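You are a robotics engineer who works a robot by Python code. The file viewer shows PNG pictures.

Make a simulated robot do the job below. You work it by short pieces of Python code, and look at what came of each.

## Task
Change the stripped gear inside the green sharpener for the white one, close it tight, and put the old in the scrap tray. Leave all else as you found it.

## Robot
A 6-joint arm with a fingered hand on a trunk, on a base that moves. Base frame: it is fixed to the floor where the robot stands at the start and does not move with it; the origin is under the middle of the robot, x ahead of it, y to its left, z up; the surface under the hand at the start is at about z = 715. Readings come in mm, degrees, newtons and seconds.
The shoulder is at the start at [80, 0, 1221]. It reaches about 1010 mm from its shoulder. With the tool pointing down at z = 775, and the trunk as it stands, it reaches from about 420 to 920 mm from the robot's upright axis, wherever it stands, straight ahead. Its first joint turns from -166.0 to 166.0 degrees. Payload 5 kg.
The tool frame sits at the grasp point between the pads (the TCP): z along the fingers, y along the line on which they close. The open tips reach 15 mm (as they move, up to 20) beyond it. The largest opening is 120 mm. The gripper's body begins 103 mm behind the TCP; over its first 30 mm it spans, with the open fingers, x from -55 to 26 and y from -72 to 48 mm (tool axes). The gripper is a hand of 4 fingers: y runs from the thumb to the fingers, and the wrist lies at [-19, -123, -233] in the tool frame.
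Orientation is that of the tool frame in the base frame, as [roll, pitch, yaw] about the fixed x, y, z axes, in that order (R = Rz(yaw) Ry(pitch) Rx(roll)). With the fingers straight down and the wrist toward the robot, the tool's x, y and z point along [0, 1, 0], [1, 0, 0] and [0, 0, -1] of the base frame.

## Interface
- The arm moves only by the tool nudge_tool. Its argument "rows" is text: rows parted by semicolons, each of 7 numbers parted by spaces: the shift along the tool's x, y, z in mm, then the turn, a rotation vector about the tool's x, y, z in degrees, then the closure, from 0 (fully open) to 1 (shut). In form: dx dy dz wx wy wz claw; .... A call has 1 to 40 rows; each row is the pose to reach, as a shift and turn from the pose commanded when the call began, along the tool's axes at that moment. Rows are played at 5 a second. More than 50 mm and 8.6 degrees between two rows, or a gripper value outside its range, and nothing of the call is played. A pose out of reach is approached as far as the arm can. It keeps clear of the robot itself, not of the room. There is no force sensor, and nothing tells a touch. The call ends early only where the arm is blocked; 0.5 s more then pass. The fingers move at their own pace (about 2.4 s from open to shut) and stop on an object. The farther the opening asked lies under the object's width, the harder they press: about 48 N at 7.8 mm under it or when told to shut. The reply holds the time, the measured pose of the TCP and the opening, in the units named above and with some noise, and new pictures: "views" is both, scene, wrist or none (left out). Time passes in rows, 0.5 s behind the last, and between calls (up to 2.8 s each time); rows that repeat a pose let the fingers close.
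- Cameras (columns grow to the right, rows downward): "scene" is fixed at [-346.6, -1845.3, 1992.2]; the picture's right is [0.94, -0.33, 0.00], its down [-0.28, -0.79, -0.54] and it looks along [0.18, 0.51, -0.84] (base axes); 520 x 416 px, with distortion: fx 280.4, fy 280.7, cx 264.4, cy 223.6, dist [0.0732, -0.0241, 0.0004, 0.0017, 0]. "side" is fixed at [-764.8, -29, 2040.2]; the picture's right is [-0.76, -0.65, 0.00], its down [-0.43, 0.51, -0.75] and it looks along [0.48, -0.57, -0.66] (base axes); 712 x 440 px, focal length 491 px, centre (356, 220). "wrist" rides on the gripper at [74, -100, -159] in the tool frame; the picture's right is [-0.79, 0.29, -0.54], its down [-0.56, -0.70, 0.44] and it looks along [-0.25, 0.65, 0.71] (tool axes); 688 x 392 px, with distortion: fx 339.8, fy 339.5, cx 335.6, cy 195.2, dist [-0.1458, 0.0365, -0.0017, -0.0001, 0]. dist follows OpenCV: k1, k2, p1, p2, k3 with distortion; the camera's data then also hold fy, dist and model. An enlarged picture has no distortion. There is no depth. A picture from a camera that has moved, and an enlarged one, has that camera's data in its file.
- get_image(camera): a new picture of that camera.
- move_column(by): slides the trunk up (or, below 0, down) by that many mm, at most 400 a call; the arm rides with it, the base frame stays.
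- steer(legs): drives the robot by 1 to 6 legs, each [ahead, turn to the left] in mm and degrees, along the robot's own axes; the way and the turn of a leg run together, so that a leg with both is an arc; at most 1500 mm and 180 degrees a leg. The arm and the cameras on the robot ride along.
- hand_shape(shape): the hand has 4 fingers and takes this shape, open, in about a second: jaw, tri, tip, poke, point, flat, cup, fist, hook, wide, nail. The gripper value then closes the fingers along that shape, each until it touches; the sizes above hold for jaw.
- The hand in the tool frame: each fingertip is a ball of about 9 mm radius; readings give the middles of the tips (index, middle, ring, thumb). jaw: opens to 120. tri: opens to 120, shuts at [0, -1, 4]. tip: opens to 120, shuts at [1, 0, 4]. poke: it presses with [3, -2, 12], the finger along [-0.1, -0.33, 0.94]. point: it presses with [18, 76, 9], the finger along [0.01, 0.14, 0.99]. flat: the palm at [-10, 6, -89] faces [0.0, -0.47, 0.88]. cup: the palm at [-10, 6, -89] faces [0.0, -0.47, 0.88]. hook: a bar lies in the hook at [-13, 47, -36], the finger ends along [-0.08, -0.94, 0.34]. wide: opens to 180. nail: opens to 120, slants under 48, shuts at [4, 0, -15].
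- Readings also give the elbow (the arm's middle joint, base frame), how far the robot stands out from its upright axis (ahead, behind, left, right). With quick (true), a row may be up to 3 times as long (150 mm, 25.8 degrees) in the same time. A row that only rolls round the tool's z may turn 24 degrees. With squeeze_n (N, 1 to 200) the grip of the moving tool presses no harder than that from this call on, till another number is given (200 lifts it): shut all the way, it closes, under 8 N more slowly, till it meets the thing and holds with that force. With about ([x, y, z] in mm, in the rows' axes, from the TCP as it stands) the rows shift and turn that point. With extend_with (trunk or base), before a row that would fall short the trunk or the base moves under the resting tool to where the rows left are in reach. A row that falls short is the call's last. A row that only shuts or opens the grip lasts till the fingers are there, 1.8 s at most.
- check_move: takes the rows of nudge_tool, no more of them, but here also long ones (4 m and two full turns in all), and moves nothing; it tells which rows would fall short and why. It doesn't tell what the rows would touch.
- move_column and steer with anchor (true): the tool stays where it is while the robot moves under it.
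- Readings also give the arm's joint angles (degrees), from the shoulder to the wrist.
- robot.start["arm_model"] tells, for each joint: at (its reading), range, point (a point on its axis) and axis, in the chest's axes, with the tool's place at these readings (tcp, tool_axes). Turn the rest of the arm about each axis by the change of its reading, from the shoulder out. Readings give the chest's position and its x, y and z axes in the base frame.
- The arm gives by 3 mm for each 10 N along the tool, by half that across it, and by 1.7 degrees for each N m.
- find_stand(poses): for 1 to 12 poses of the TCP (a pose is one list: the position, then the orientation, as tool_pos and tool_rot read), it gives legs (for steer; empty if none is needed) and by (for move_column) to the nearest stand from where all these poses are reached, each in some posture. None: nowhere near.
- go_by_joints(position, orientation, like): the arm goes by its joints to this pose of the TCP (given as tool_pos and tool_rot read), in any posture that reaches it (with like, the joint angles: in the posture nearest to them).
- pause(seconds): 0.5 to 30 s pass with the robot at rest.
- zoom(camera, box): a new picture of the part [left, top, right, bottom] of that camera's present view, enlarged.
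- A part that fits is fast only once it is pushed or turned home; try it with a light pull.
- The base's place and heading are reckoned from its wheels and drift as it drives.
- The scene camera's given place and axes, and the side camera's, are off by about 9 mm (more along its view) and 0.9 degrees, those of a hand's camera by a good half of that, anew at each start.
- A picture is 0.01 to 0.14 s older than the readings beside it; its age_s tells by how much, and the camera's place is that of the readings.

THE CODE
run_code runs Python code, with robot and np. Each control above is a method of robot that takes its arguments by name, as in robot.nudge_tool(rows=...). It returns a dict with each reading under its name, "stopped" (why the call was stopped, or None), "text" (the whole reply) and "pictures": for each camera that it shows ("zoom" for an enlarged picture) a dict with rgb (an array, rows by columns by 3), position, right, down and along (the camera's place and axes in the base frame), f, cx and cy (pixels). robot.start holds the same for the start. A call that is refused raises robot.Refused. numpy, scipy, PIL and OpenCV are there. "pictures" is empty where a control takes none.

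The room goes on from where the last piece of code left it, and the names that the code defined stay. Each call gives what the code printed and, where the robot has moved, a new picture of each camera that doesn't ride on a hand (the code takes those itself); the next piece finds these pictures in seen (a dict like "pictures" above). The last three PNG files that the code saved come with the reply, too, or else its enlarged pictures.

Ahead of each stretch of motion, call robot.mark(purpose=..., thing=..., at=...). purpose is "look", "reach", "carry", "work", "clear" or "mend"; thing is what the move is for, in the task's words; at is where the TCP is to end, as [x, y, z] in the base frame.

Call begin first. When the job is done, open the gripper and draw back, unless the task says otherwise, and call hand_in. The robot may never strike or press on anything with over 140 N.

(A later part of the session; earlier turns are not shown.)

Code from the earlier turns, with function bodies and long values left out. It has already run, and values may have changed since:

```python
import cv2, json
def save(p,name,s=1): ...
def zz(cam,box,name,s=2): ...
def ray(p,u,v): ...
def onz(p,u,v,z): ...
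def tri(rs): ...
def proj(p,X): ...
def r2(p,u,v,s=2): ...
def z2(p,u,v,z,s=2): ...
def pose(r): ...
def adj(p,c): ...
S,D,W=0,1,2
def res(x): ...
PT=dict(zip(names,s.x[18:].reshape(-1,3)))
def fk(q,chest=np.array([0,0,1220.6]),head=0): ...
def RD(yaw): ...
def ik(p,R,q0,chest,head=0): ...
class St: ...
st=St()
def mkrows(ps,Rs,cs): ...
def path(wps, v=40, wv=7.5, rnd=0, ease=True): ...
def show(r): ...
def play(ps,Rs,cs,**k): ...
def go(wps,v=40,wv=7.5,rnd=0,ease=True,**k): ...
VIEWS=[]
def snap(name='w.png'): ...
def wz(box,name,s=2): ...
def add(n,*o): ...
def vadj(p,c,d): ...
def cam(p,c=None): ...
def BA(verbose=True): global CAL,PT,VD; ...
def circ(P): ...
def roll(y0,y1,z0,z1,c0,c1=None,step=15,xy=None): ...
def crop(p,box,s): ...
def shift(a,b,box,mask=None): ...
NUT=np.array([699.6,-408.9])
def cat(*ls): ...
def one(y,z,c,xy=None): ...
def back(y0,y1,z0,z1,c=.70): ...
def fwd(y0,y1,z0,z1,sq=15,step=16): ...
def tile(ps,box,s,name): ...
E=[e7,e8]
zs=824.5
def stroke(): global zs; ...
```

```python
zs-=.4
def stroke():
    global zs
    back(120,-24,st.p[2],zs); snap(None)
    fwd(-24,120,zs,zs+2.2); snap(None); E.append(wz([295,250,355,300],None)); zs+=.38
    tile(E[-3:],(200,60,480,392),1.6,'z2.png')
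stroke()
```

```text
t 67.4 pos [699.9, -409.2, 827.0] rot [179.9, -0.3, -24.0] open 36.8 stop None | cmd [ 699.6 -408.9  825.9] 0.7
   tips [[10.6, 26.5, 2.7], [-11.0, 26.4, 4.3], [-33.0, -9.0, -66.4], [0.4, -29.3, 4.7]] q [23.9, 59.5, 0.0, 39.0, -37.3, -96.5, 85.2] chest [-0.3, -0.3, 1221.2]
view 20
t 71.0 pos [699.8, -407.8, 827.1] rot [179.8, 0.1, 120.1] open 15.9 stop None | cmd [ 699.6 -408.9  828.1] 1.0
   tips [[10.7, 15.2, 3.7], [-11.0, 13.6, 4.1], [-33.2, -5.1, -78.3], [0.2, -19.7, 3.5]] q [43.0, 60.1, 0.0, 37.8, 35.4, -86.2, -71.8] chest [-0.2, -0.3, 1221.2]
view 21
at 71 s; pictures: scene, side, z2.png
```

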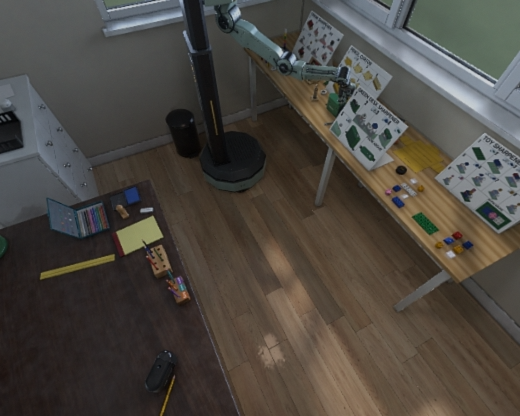

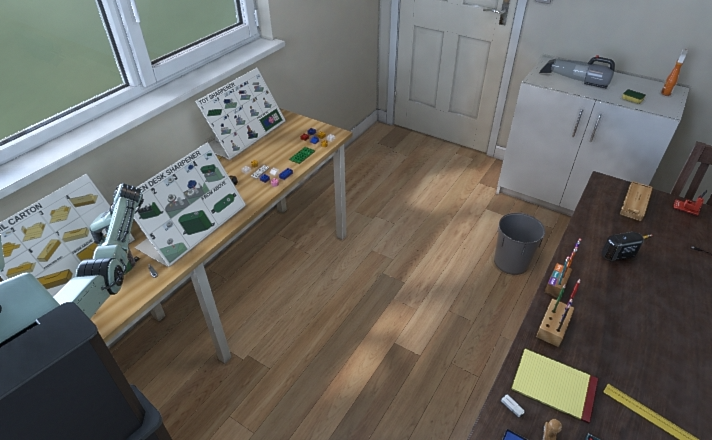

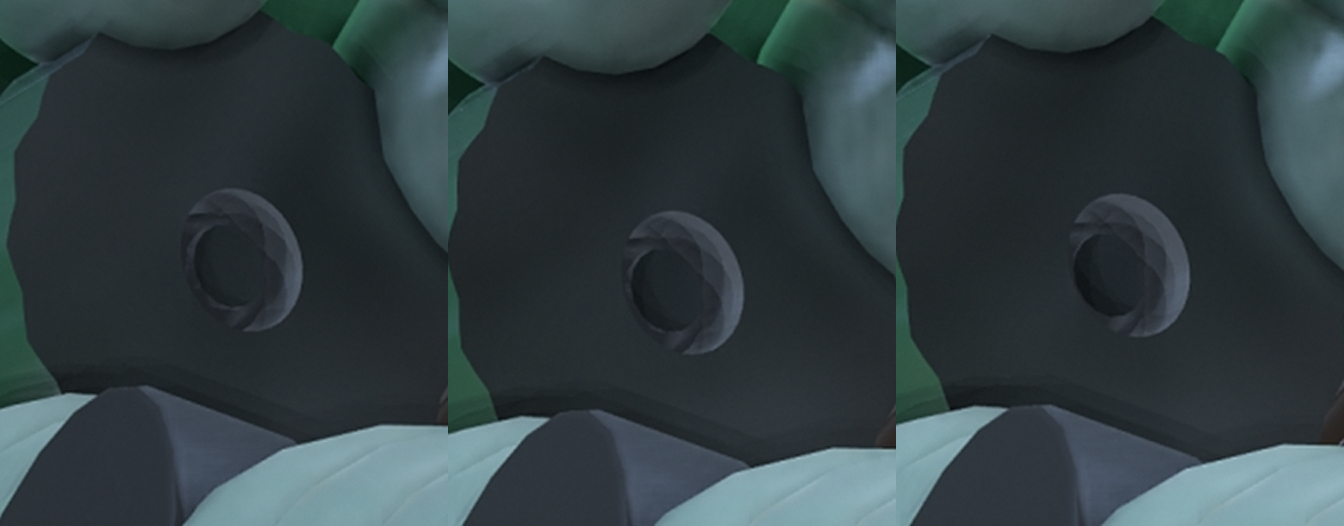

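```python
stroke()
```

```text
t 74.8 pos [699.2, -408.4, 826.9] rot [-179.8, -0.3, -23.9] open 37.1 stop None | cmd [ 699.6 -408.9  826.2] 0.7
   tips [[12.3, 26.6, 4.3], [-11.2, 27.2, 3.4], [-32.6, -8.5, -64.4], [1.3, -27.6, 2.2]] q [23.9, 59.3, 0.0, 39.5, -37.2, -96.8, 84.8] chest [-0.4, -0.3, 1221.2]
view 22
t 78.7 pos [700.3, -408.8, 827.7] rot [179.8, 0.2, 120.1] open 15.5 stop None | cmd [ 699.6 -408.9  828.4] 1.0
   tips [[12.0, 15.4, 5.1], [-11.0, 15.9, 4.1], [-33.1, -5.5, -77.3], [0.8, -18.6, 2.6]] q [43.0, 59.9, 0.0, 38.3, 35.3, -86.4, -71.7] chest [-0.6, -0.2, 1221.2]
view 23
at 79 s; pictures: scene, side, z2.png
```

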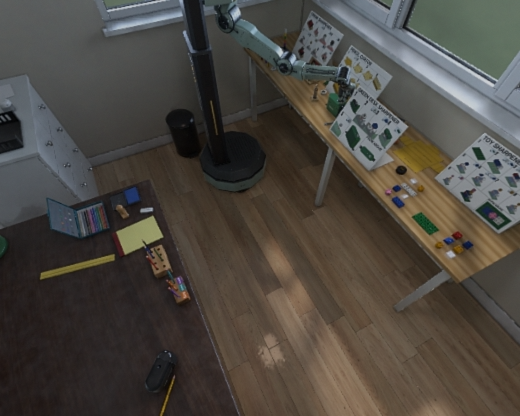

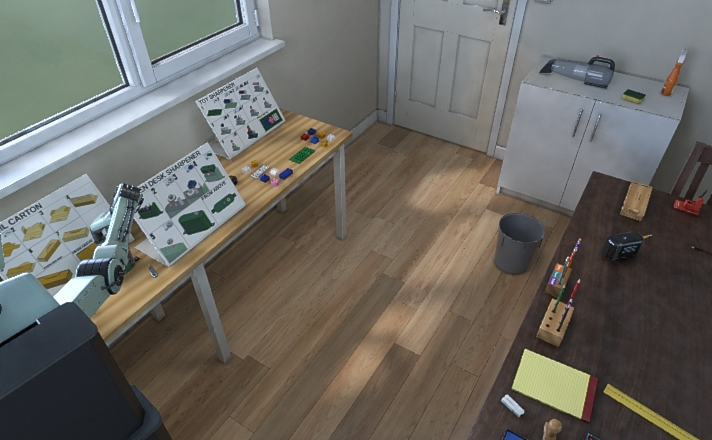

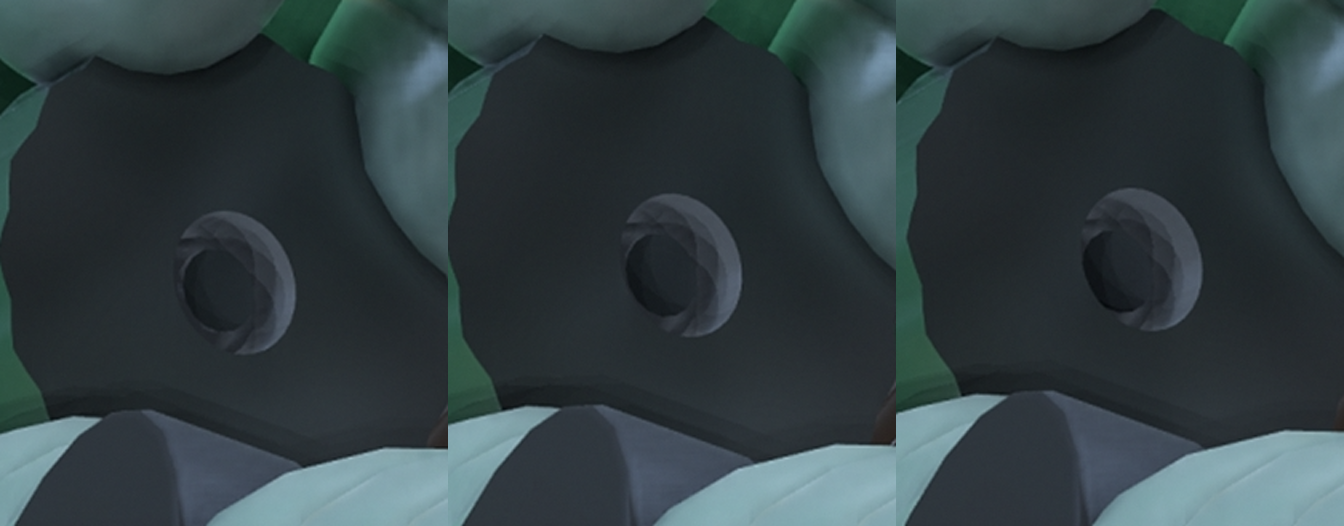

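```python
stroke()
```

```text
t 82.4 pos [699.5, -409.8, 826.4] rot [-179.8, 0.2, -24.3] open 36.6 stop None | cmd [ 699.6 -408.9  826.6] 0.7
   tips [[12.0, 26.9, 4.8], [-11.8, 26.8, 5.2], [-33.3, -7.8, -64.8], [-0.5, -27.8, 2.8]] q [24.0, 60.3, 0.0, 37.5, -37.1, -96.4, 85.4] chest [-0.1, -0.3, 1221.2]
view 24
t 85.8 pos [699.7, -408.2, 827.8] rot [180.0, 0.4, 119.9] open 15.9 stop None | cmd [ 699.6 -408.9  828.8] 1.0
   tips [[11.8, 15.1, 5.5], [-11.9, 14.7, 3.5], [-33.2, -5.1, -77.7], [1.2, -19.4, 2.8]] q [42.9, 59.6, 0.0, 39.0, 35.1, -86.5, -71.4] chest [-0.1, -0.3, 1221.1]
view 25
at 86 s; pictures: scene, side, z2.png
```

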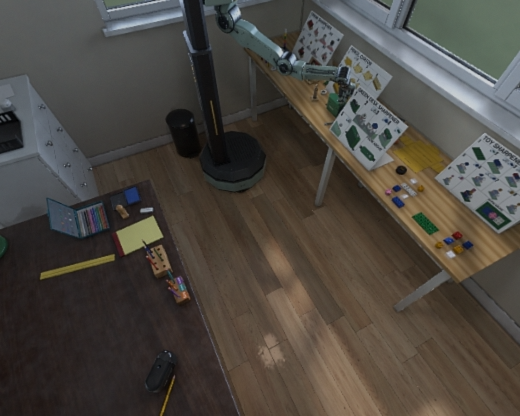

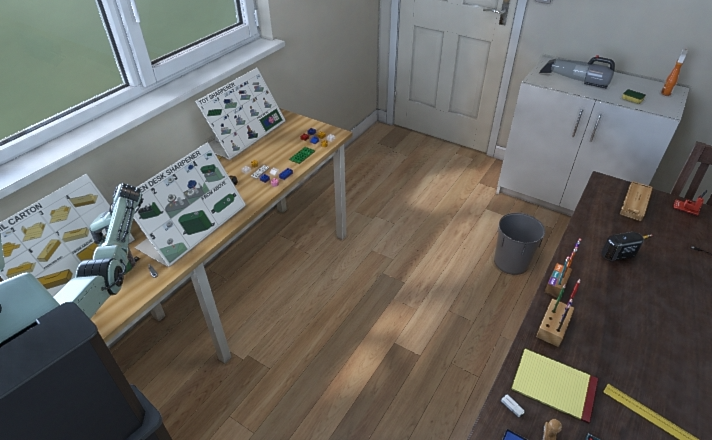

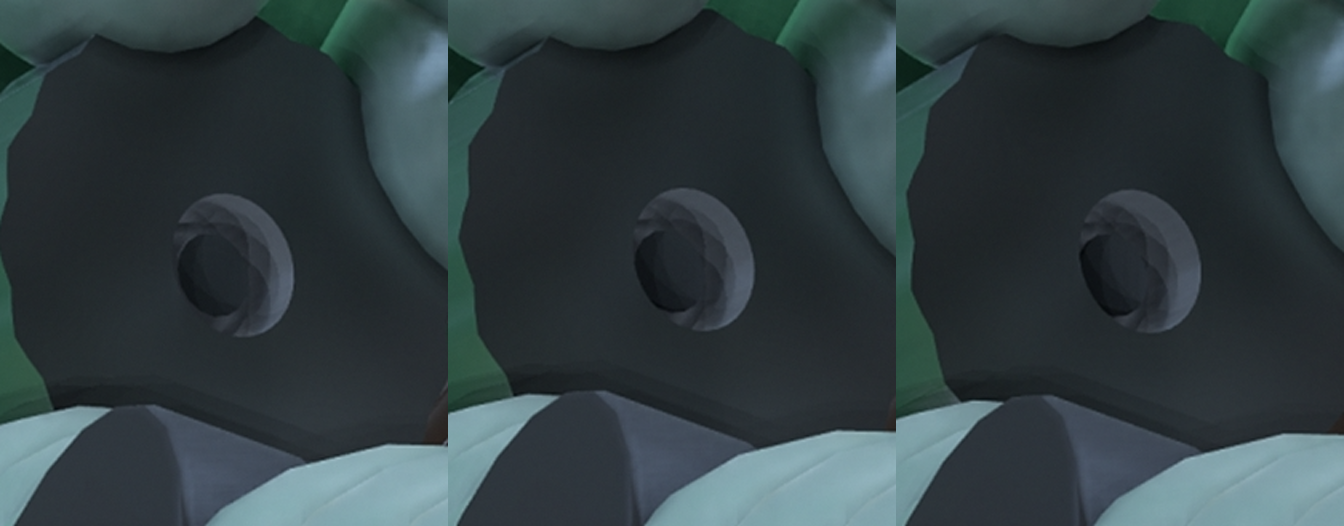

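```python
def gray(p): return cv2.cvtColor(p['rgb'].astype(np.uint8),cv2.COLOR_RGB2GRAY).astype(np.float32)
def match(a,b,box,rng=40):
    A=cv2.GaussianBlur(gray(a),(0,0),1);B=cv2.GaussianBlur(gray(b),(0,0),1);t=A[box[1]:box[3],box[0]:box[2]]
    x0,y0=max(0,box[0]-rng),max(0,box[1]-rng);m=cv2.matchTemplate(B[y0:box[3]+rng,x0:box[2]+rng],t,cv2.TM_CCOEFF_NORMED)
    j,i=np.unravel_index(m.argmax(),m.shape);d=[0,0]
    if 0<i<m.shape[1]-1 and 0<j<m.shape[0]-1:
        d=[.5*(m[j,i-1]-m[j,i+1])/(m[j,i-1]-2*m[j,i]+m[j,i+1]),.5*(m[j-1,i]-m[j+1,i])/(m[j-1,i]-2*m[j,i]+m[j+1,i])]
    return np.array([x0+i+d[0]-box[0],y0+j+d[1]-box[1]]),float(m.max())
F=[wz([265,210,395,300],'z1.png')]
def rise(a,b):
    c=cam(a);X=np.r_[NUT,826];u=proj(c,[X,X+[0,0,1]]);dv=u[1]-u[0];h=proj(c,[695.8,-371.6,808.5])[0].astype(int);n=u[0].astype(int)
    s1,q1=match(a,b,(h[0]-45,h[1]-45,h[0]+45,h[1]+45));s2,q2=match(a,b,(n[0]-32,n[1]-32,n[0]+32,n[1]+32))
    return round(float((s2-s1)@dv/(dv@dv)),2),round(q1,2),round(q2,2)
for k in range(3):
    stroke();F.append(wz([265,210,395,300],'z1.png'));d=rise(F[-2],F[-1]);print('rise',d)
    if not .1<d[0]<.8: break
```

```text
t 89.6 pos [699.7, -408.2, 827.3] rot [-179.9, 0.0, -24.1] open 36.3 stop None | cmd [ 699.6 -408.9  827. ] 0.7
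   tips [[11.7, 26.6, 5.5], [-11.9, 27.5, 4.9], [-33.2, -7.7, -66.6], [-0.3, -28.2, 3.4]] q [23.9, 59.6, 0.0, 39.0, -37.3, -96.9, 85.1] chest [-0.3, -0.2, 1221.2]
view 26
t 93.0 pos [699.7, -409.2, 829.0] rot [179.8, 0.2, 120.2] open 16.3 stop None | cmd [ 699.6 -408.9  829.2] 1.0
   tips [[10.7, 14.6, 4.9], [-11.3, 14.5, 3.4], [-33.6, -5.7, -77.9], [0.9, -18.6, 2.7]] q [43.0, 60.1, 0.0, 38.1, 35.5, -86.4, -71.8] chest [-0.5, -0.2, 1221.2]
view 27
rise (1.79, 0.98, 0.8)
at 93 s; pictures: scene, side, z2.png, z1.png
```

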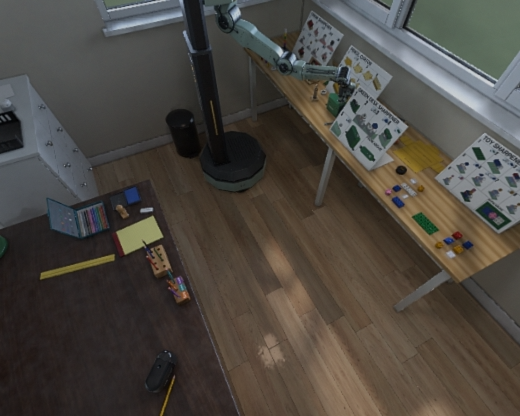

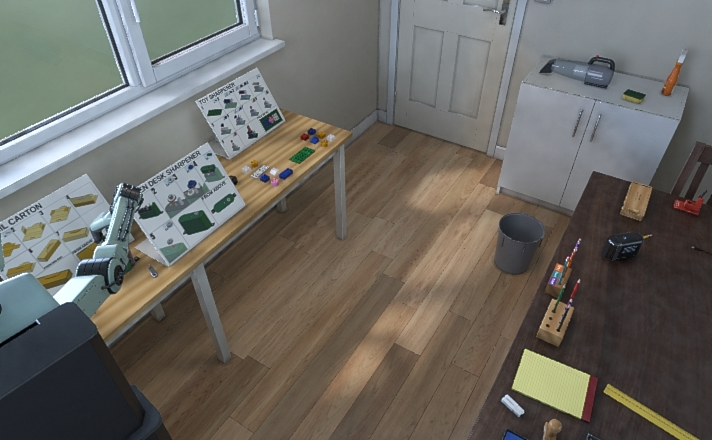

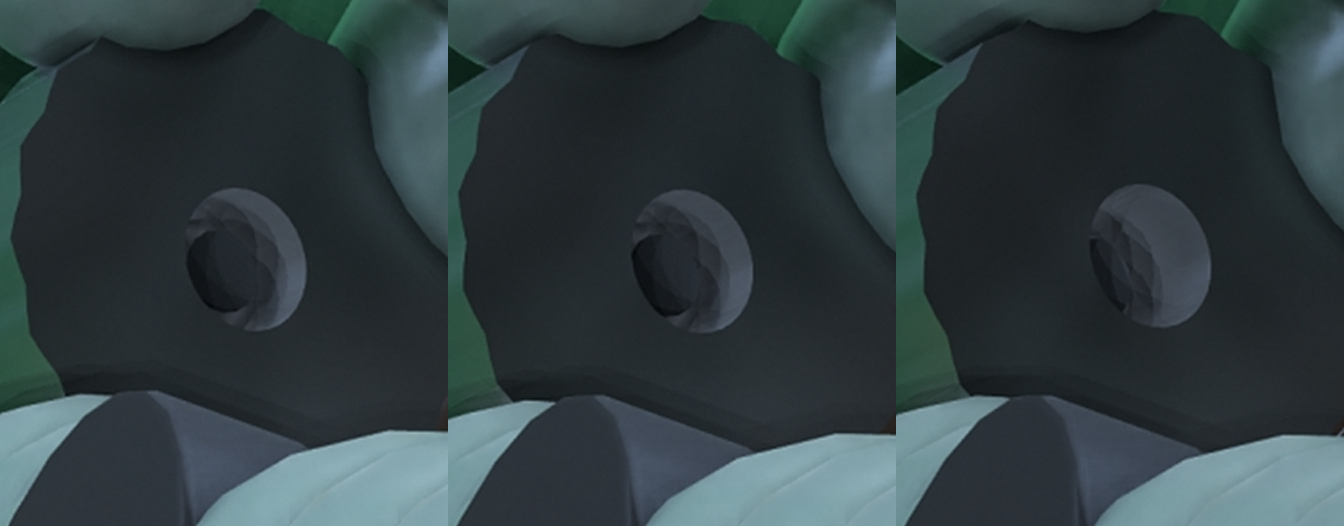

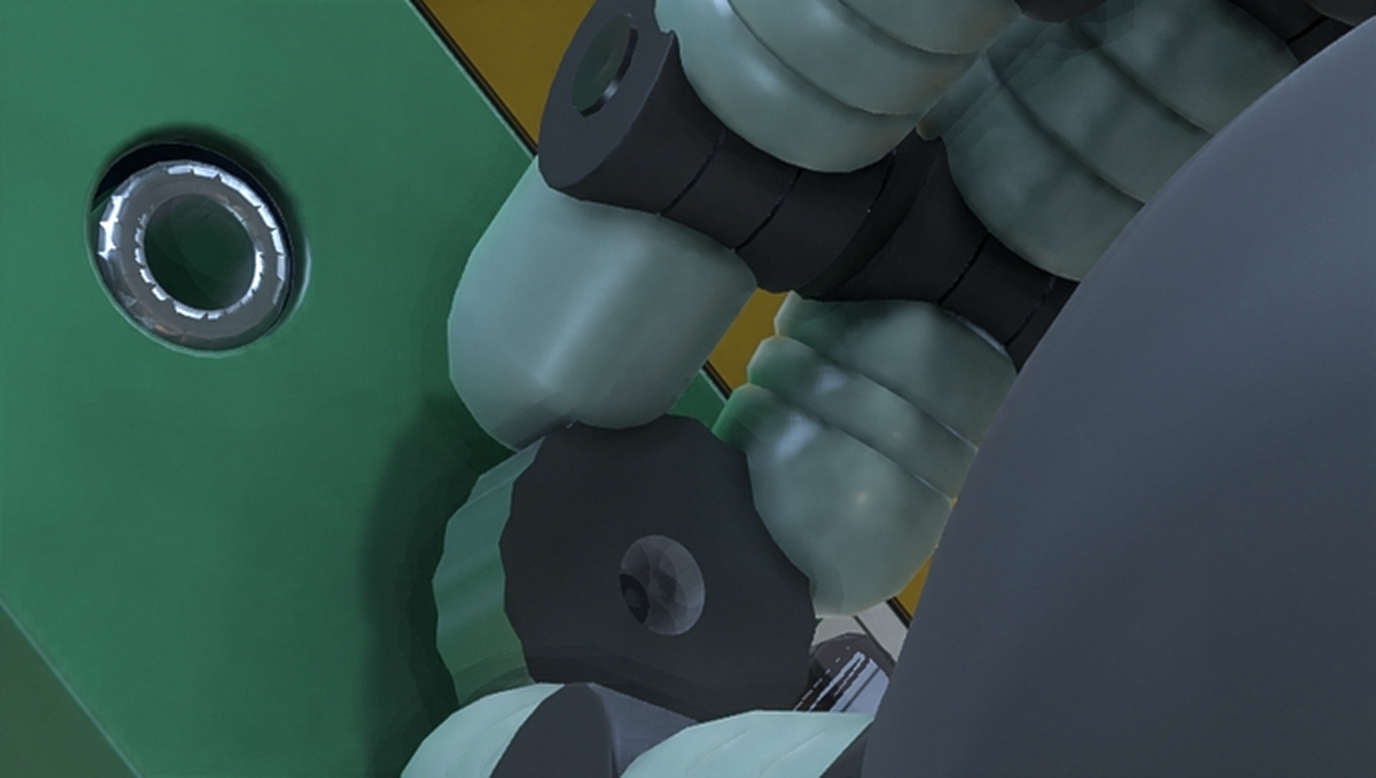

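```python
TH=np.radians(8.0); EB=np.array([np.cos(TH),np.sin(TH)]); EA=np.array([-np.sin(TH),np.cos(TH)])
def ba(b,a,z): return np.r_[b*EB+a*EA,z]
print('stud b,a',NUT@EB,NUT@EA)
NP=ba(492,-245,730.3); print(NP)
robot.mark(purpose='carry',thing='thumb nut, to the bench',at=NP.tolist())
r=go([([*NUT,848],None,None)],v=5); v=snap(); g=wz([265,210,395,300],'z1.png')
```

```text
stud b,a 635.8836599090318 -502.2861147400899
[ 521.3 -174.1  730.3]
t 94.4 pos [699.4, -408.4, 847.0] rot [180.0, -0.1, 120.1] open 16.3 stop None | cmd [ 699.6 -408.9  848. ] 1.0
   tips [[10.7, 14.6, 4.9], [-10.7, 15.9, 3.6], [-33.5, -5.0, -78.1], [0.4, -18.7, 2.8]] q [43.0, 60.7, 0.0, 40.1, 35.2, -88.8, -69.9] chest [-0.2, -0.4, 1221.2]
view 28
at 94 s; pictures: scene, side, w.png, z1.png
```

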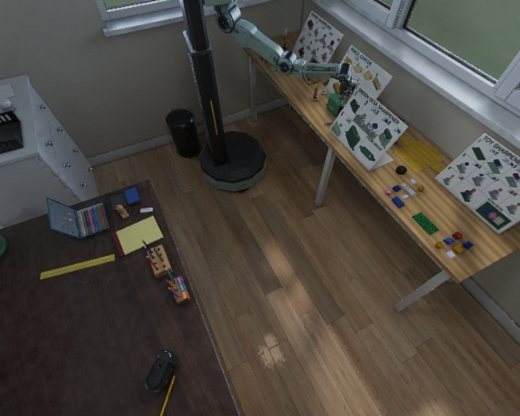

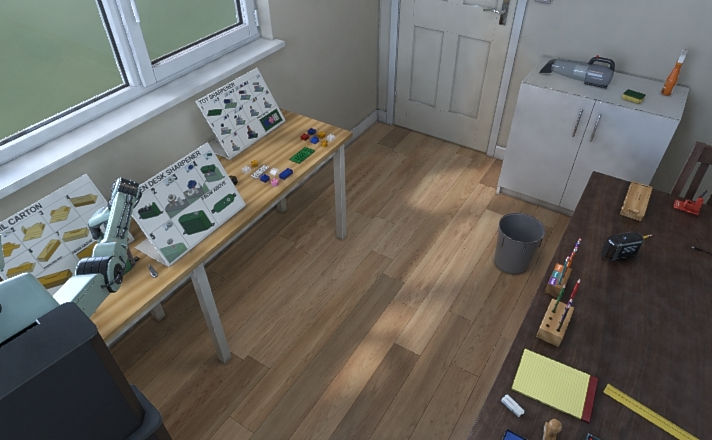

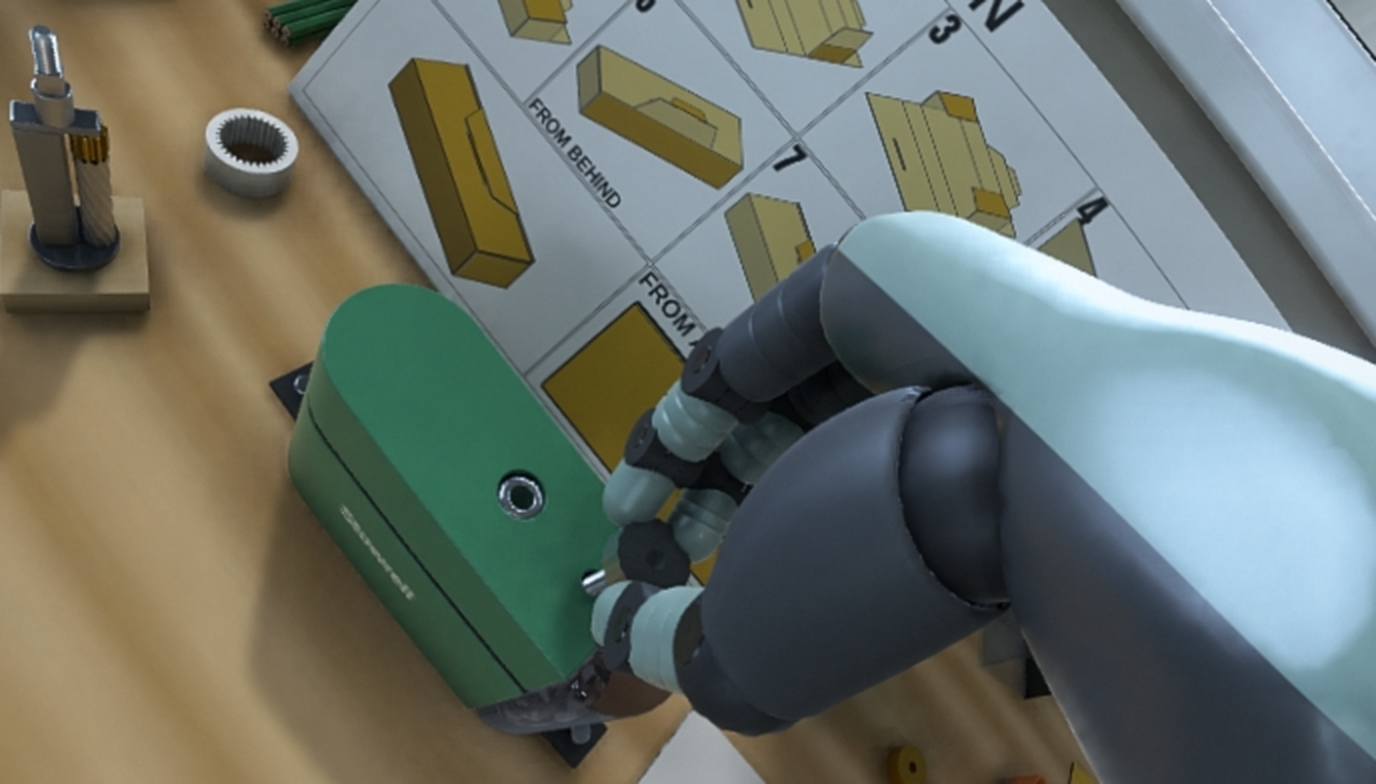

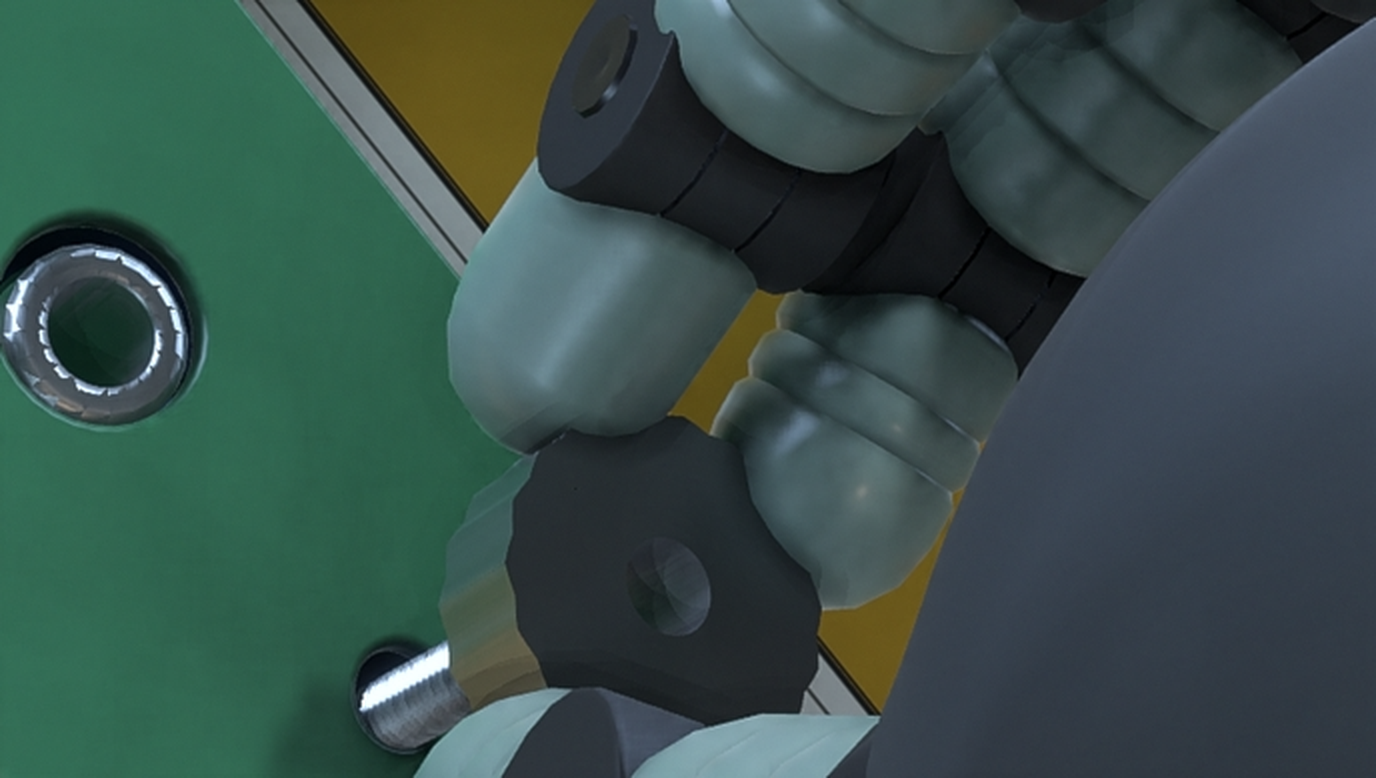

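```python
add('hole',(W,g,101,333)); add('cutter',(W,v,42,32)); add('ringg',(W,v,251,141)); add('cBL',(W,v,289,92))
NP=ba(478,-235,730.3); print(NP)
robot.mark(purpose='carry',thing='thumb nut, to the bench',at=NP.tolist())
pl=path([([600,-350,850],108,None),([510,-235,800],95,None),([*NP[:2],748],90,None)],v=35,rnd=2)
print(robot.check_move(rows=mkrows(*pl))['text'])
r=play(*pl); v=snap(); g=wz([265,210,395,300],'z1.png'); sdn=zz('side',[50,260,150,322],'z3.png'); scn=zz('scene',[285,75,345,123],'z2.png')
```

```text
[ 506.1 -166.2  730.3]
every row is in reach
fingertips at the last pose, as now bent (base frame): [[521.0, -155.0, 743.0], [522.0, -177.0, 744.0], [501.0, -199.0, 826.0], [487.0, -166.0, 745.0]]
t 97.3 pos [505.1, -165.6, 748.8] rot [-179.9, 0.0, 90.0] open 15.4 stop None | cmd [ 506.1 -166.2  748. ] 1.0
   tips [[11.6, 14.8, 5.2], [-12.4, 16.0, 4.3], [-33.5, -5.0, -78.1], [0.7, -17.9, 3.2]] q [31.6, 2.4, 0.0, 123.1, 18.4, -92.7, -25.2] chest [-0.3, -0.0, 1221.2]
view 29
at 97 s; pictures: scene, side, z1.png, z3.png, z2.png
```

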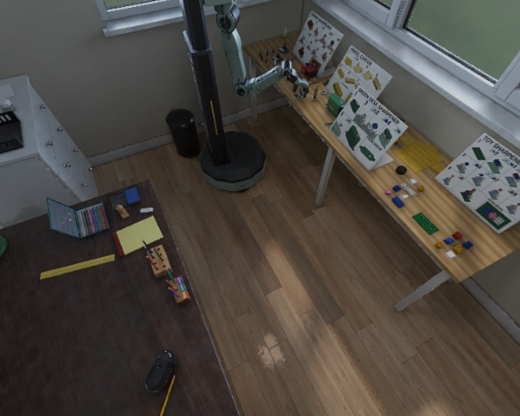

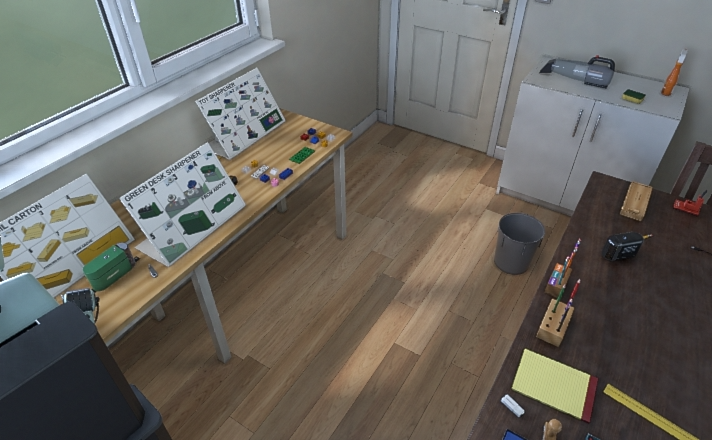

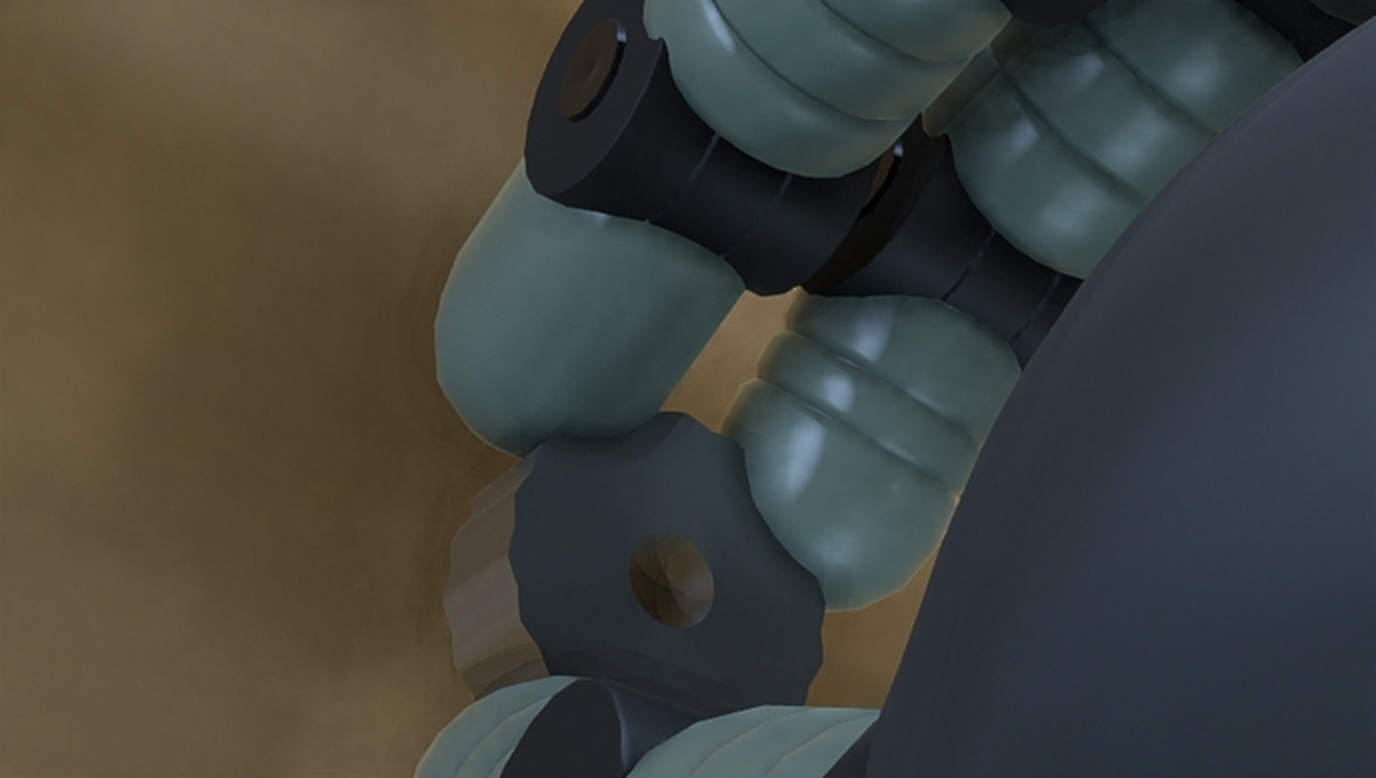

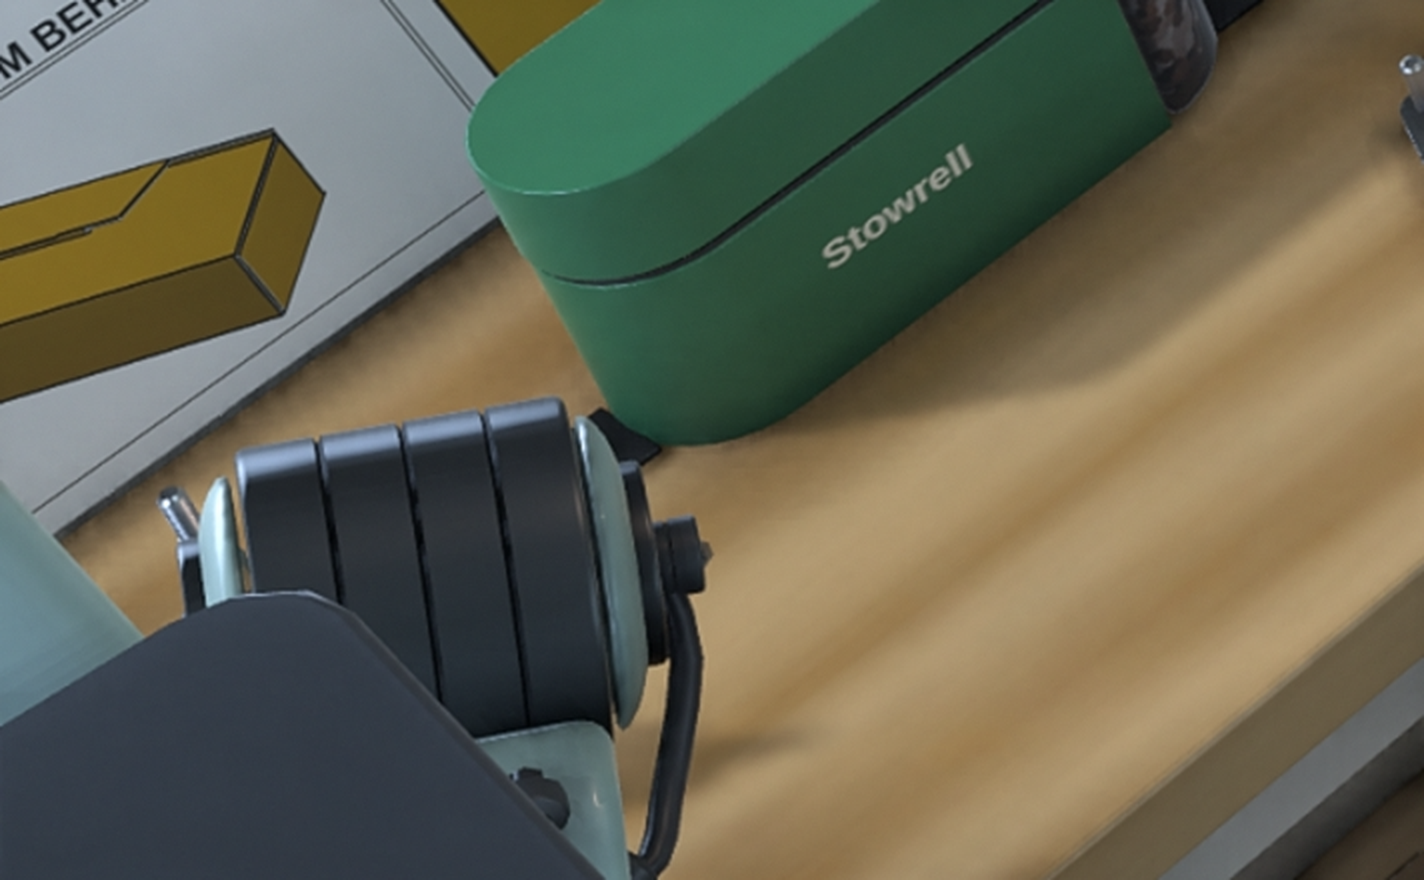

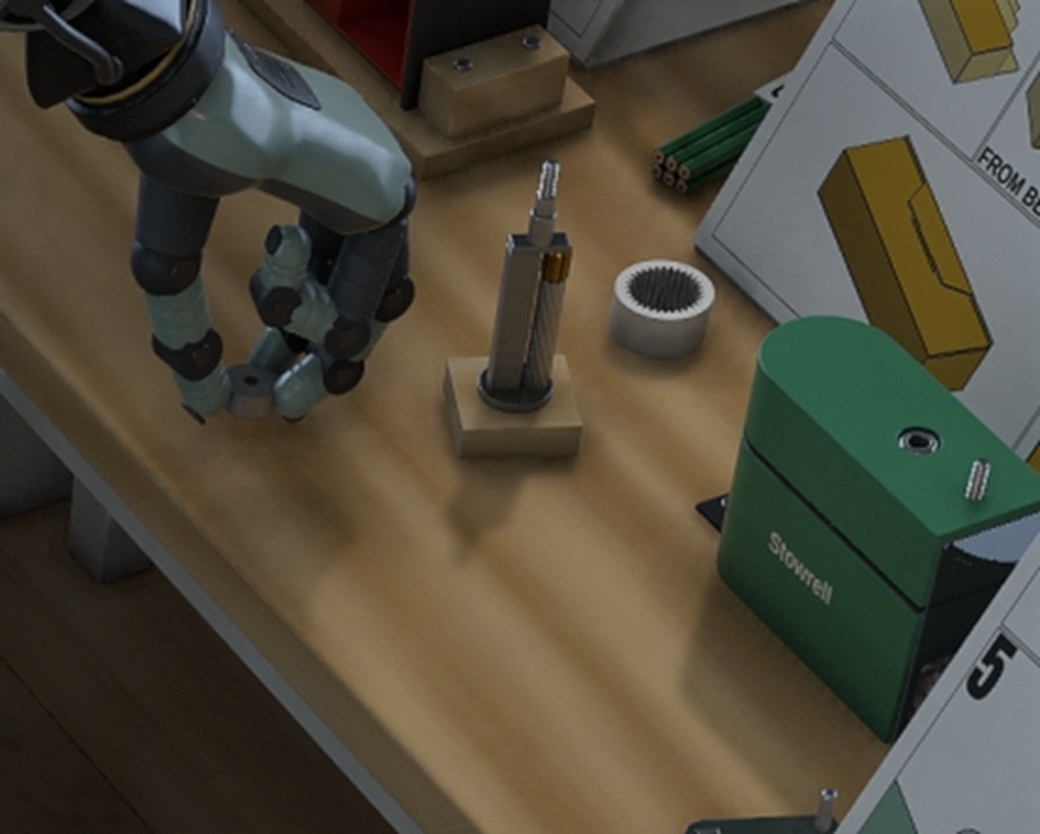

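```python
add('nuthand',(W,g,671,581),(S,scn,249,380)); add('cutter',(S,scn,549,163)); add('stud',(S,scn,982,462))
r=go([([*NP[:2],731],None,None)],v=6)
robot.mark(purpose='clear',thing='thumb nut',at=[*NP[:2],731])
r=play([st.p],[st.R],[.66]); vn=snap(None); gn=wz([265,210,395,300],'z1.png')
BA(False); print(PT['stud'],PT['hole'],PT['nuthand'])
sdc=zz('side',[75,235,145,295],'z3.png')
```

```text
t 98.6 pos [503.9, -165.3, 730.1] rot [179.9, -0.2, 89.9] open 15.4 stop None | cmd [ 506.1 -166.2  731. ] 1.0
   tips [[11.6, 14.8, 5.2], [-12.4, 16.0, 4.3], [-33.5, -5.0, -78.1], [0.7, -17.9, 3.2]] q [31.6, 1.3, 0.0, 121.0, 18.5, -89.7, -26.3] chest [-0.3, -0.2, 1221.2]
t 100.1 pos [503.9, -165.3, 730.4] rot [179.9, -0.1, 89.9] open 40.7 stop None | cmd [ 506.1 -166.2  731. ] 0.66
   tips [[11.1, 29.0, 5.3], [-11.9, 29.2, 5.5], [-32.6, -8.7, -66.7], [-1.4, -30.7, 2.6]] q [31.6, 1.3, 0.0, 121.0, 18.5, -89.7, -26.3] chest [-0.3, -0.2, 1221.2]
view 30
[[1.67, -5.44, 1.54, -0.6, -0.1, -0.21], [-1.19, -0.44, -2.5, 0.1, -0.41, 0.23], [3.85, -4.75, 3.62, 0.47, 0.64, 0.11]] 61.7
{0: [0.15, 0.02, 0.15, 0.01, -0.06, 0.01], 1: [-0.06, -0.14, 0.02, -0.01, -0.0, -0.03], 2: [0.3, 0.19, -0.47, 0.07, 0.0, 0.03], 3: [0.07, -0.51, 0.59, -0.05, 0.01, 0.02], 5: [0.15, -0.13, 0.12, 0.0, 0.01, -0.01], 28: [-0.8, 0.7, -0.43, -0.01, -0.02, 0.0], 29: [-0.2, 0.01, -0.12, 0.0, 0.0, -0.0]}
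[ 700.1 -409.1  823.7] [ 695.7 -372.2  808.5] [ 507.4 -167.5  748. ]
at 100 s; pictures: scene, side, z1.png, z3.png
```

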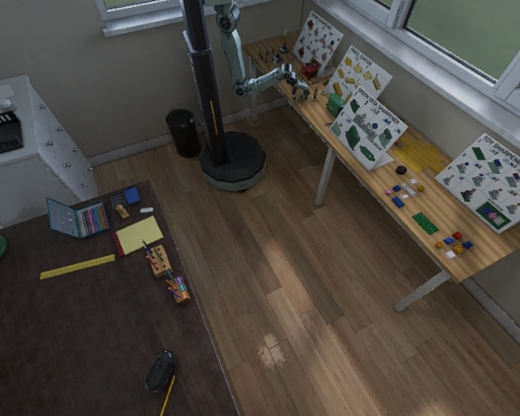

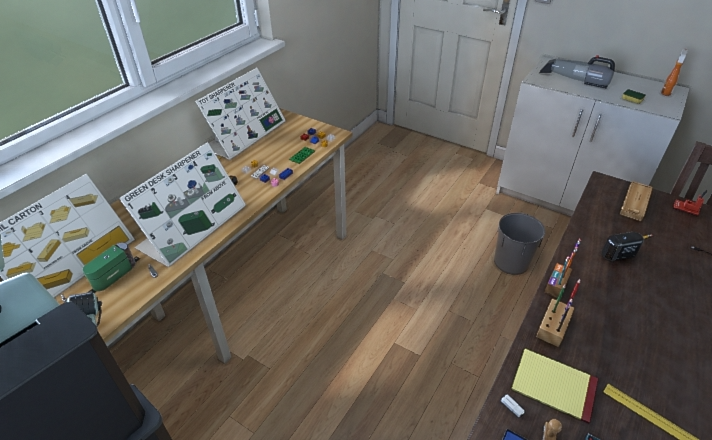

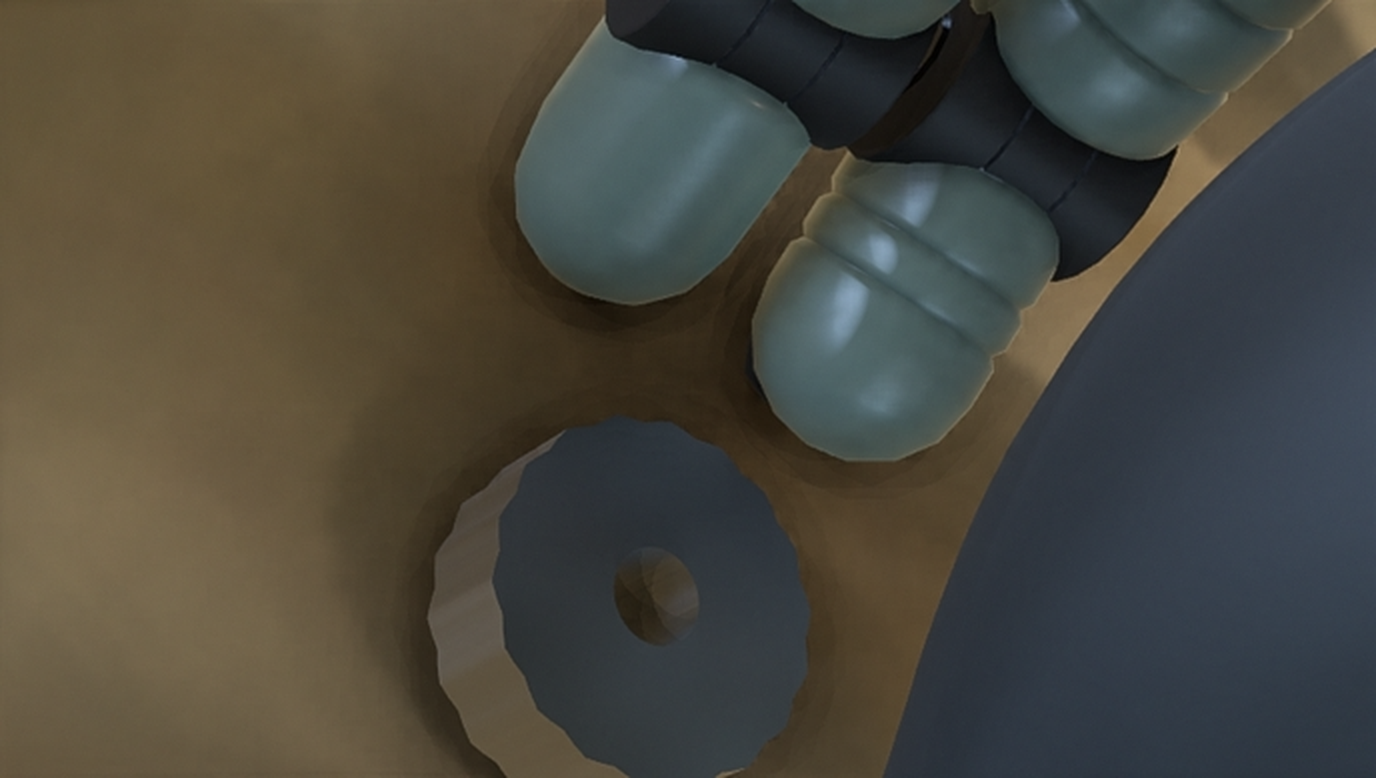

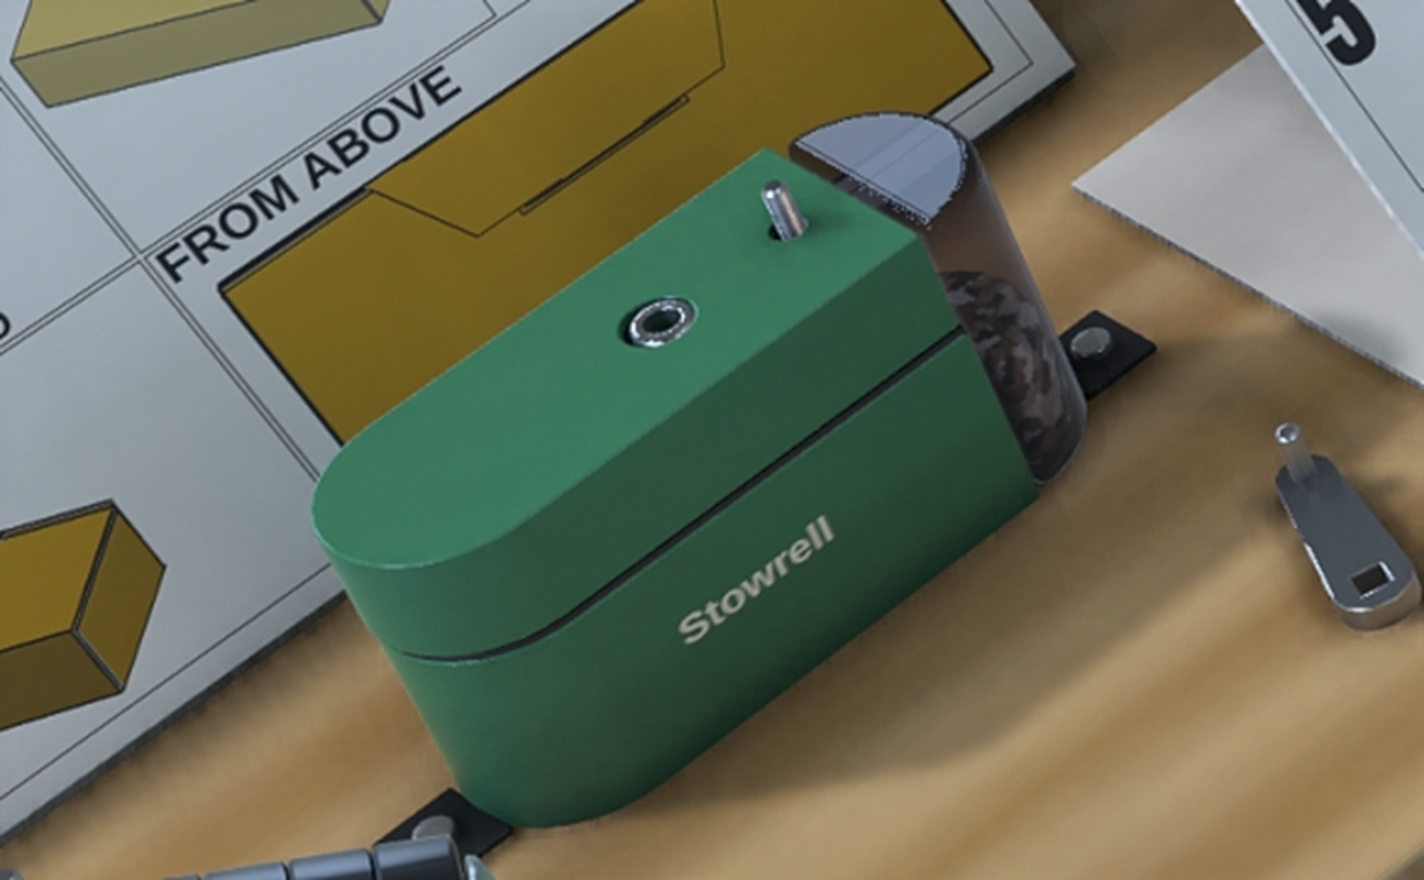

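```python
c=cam(sdc)
def BAc(p): return np.array([p[:2]@EB,p[:2]@EA,p[2]])
for n,(u,v) in dict(c1=(919,237),c2=(765,149),f1=(560,505),f2=(760,356),b1=(400,405),b2=(600,262),r1=(312,512),r2=(345,560),r3=(400,569),r4=(480,548),r5=(330,462)).items(): print(n,BAc(z2(c,u,v,808.8)))
print(circ([z2(c,u,v,808.8) for u,v in [(312,512),(345,560),(400,569),(480,548),(330,462)]]))
X=z2(c,919,237,808.8)
for z in [785,780,778,776,774,716,715,714]: print(z,proj(c,[*X[:2],z])*2+.5)
c=cam(VIEWS[28]); print(circ([z2(c,u,v,808.8) for u,v in [(322,360),(335,313),(390,284),(440,295),(335,395)]]))
print([BAc(z2(c,u,v,808.8)) for u,v in [(566,680),(400,480),(560,418),(500,343)]])
print('nut on bench',z2(cam(gn),656,596,727.7))
```

```text
c1 [ 608.5 -517.1  808.8]
c2 [ 666.4 -516.9  808.8]
f1 [ 605.9 -414.5  808.8]
f2 [ 607.2 -470.6  808.8]
b1 [ 666.2 -414.7  808.8]
b2 [ 667.1 -470.4  808.8]
r1 [ 653.3 -382.2  808.8]
r2 [ 633.3 -376.9  808.8]
r3 [ 619.9 -382.   808.8]
r4 [ 609.9 -396.   808.8]
r5 [ 663.9 -394.4  808.8]
(array([ 687.3, -313.1]), np.float64(28.96941776627412), array([-0.4,  0.1,  0.3, -0.2,  0.2]))
785 [[950.1 305.8]]
780 [[956.5 320.1]]
778 [[959.1 325.8]]
776 [[961.7 331.5]]
774 [[964.3 337.2]]
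716 [[1037.1  498.5]]
715 [[1038.4  501.2]]
714 [[1039.6  504. ]]
(array([ 687.7, -314. ]), np.float64(29.912463696052562), array([-0. , -0.3,  0.4, -0.2,  0.1]))
[array([ 608.7, -517.7,  808.8]), array([ 607.5, -438.4,  808.8]), array([ 669.6, -450.7,  808.8]), array([ 669.4, -415.6,  808.8])]
nut on bench [ 506.2 -168.2  727.7]
at 100 s; pictures: none, as the robot has not moved
```

```python
NUTB=z2(cam(gn),656,596,727.7)
CG=ba(637.4,-449,797); print(CG)
robot.mark(purpose='reach',thing='cover of the green sharpener',at=CG.tolist())
pl=path([([506,-172,770],90,.66),([545,-300,835],95,.6),([*CG[:2],850],97.4,.32),([*CG[:2],825],97.4,.32),(CG,97.4,.32)],v=[25,38,38,16,12],rnd=1)
r=play(*pl); vc0=snap(); sc_=zz('scene',[300,70,370,126],'z2.png')
```

```text
[ 693.7 -355.9  797. ]
t 103.7 pos [694.2, -355.9, 797.3] rot [-179.9, -0.4, 97.4] open 79.8 stop None | cmd [ 693.7 -355.9  797. ] 0.32
   tips [[10.6, 50.3, 4.9], [-10.9, 50.0, 5.8], [-33.4, -7.4, -64.6], [-1.8, -49.5, 3.0]] q [38.4, 41.9, 0.0, 69.3, 25.7, -84.3, -41.9] chest [-0.2, -0.3, 1221.2]
view 31
at 104 s; pictures: scene, side, w.png, z2.png
```

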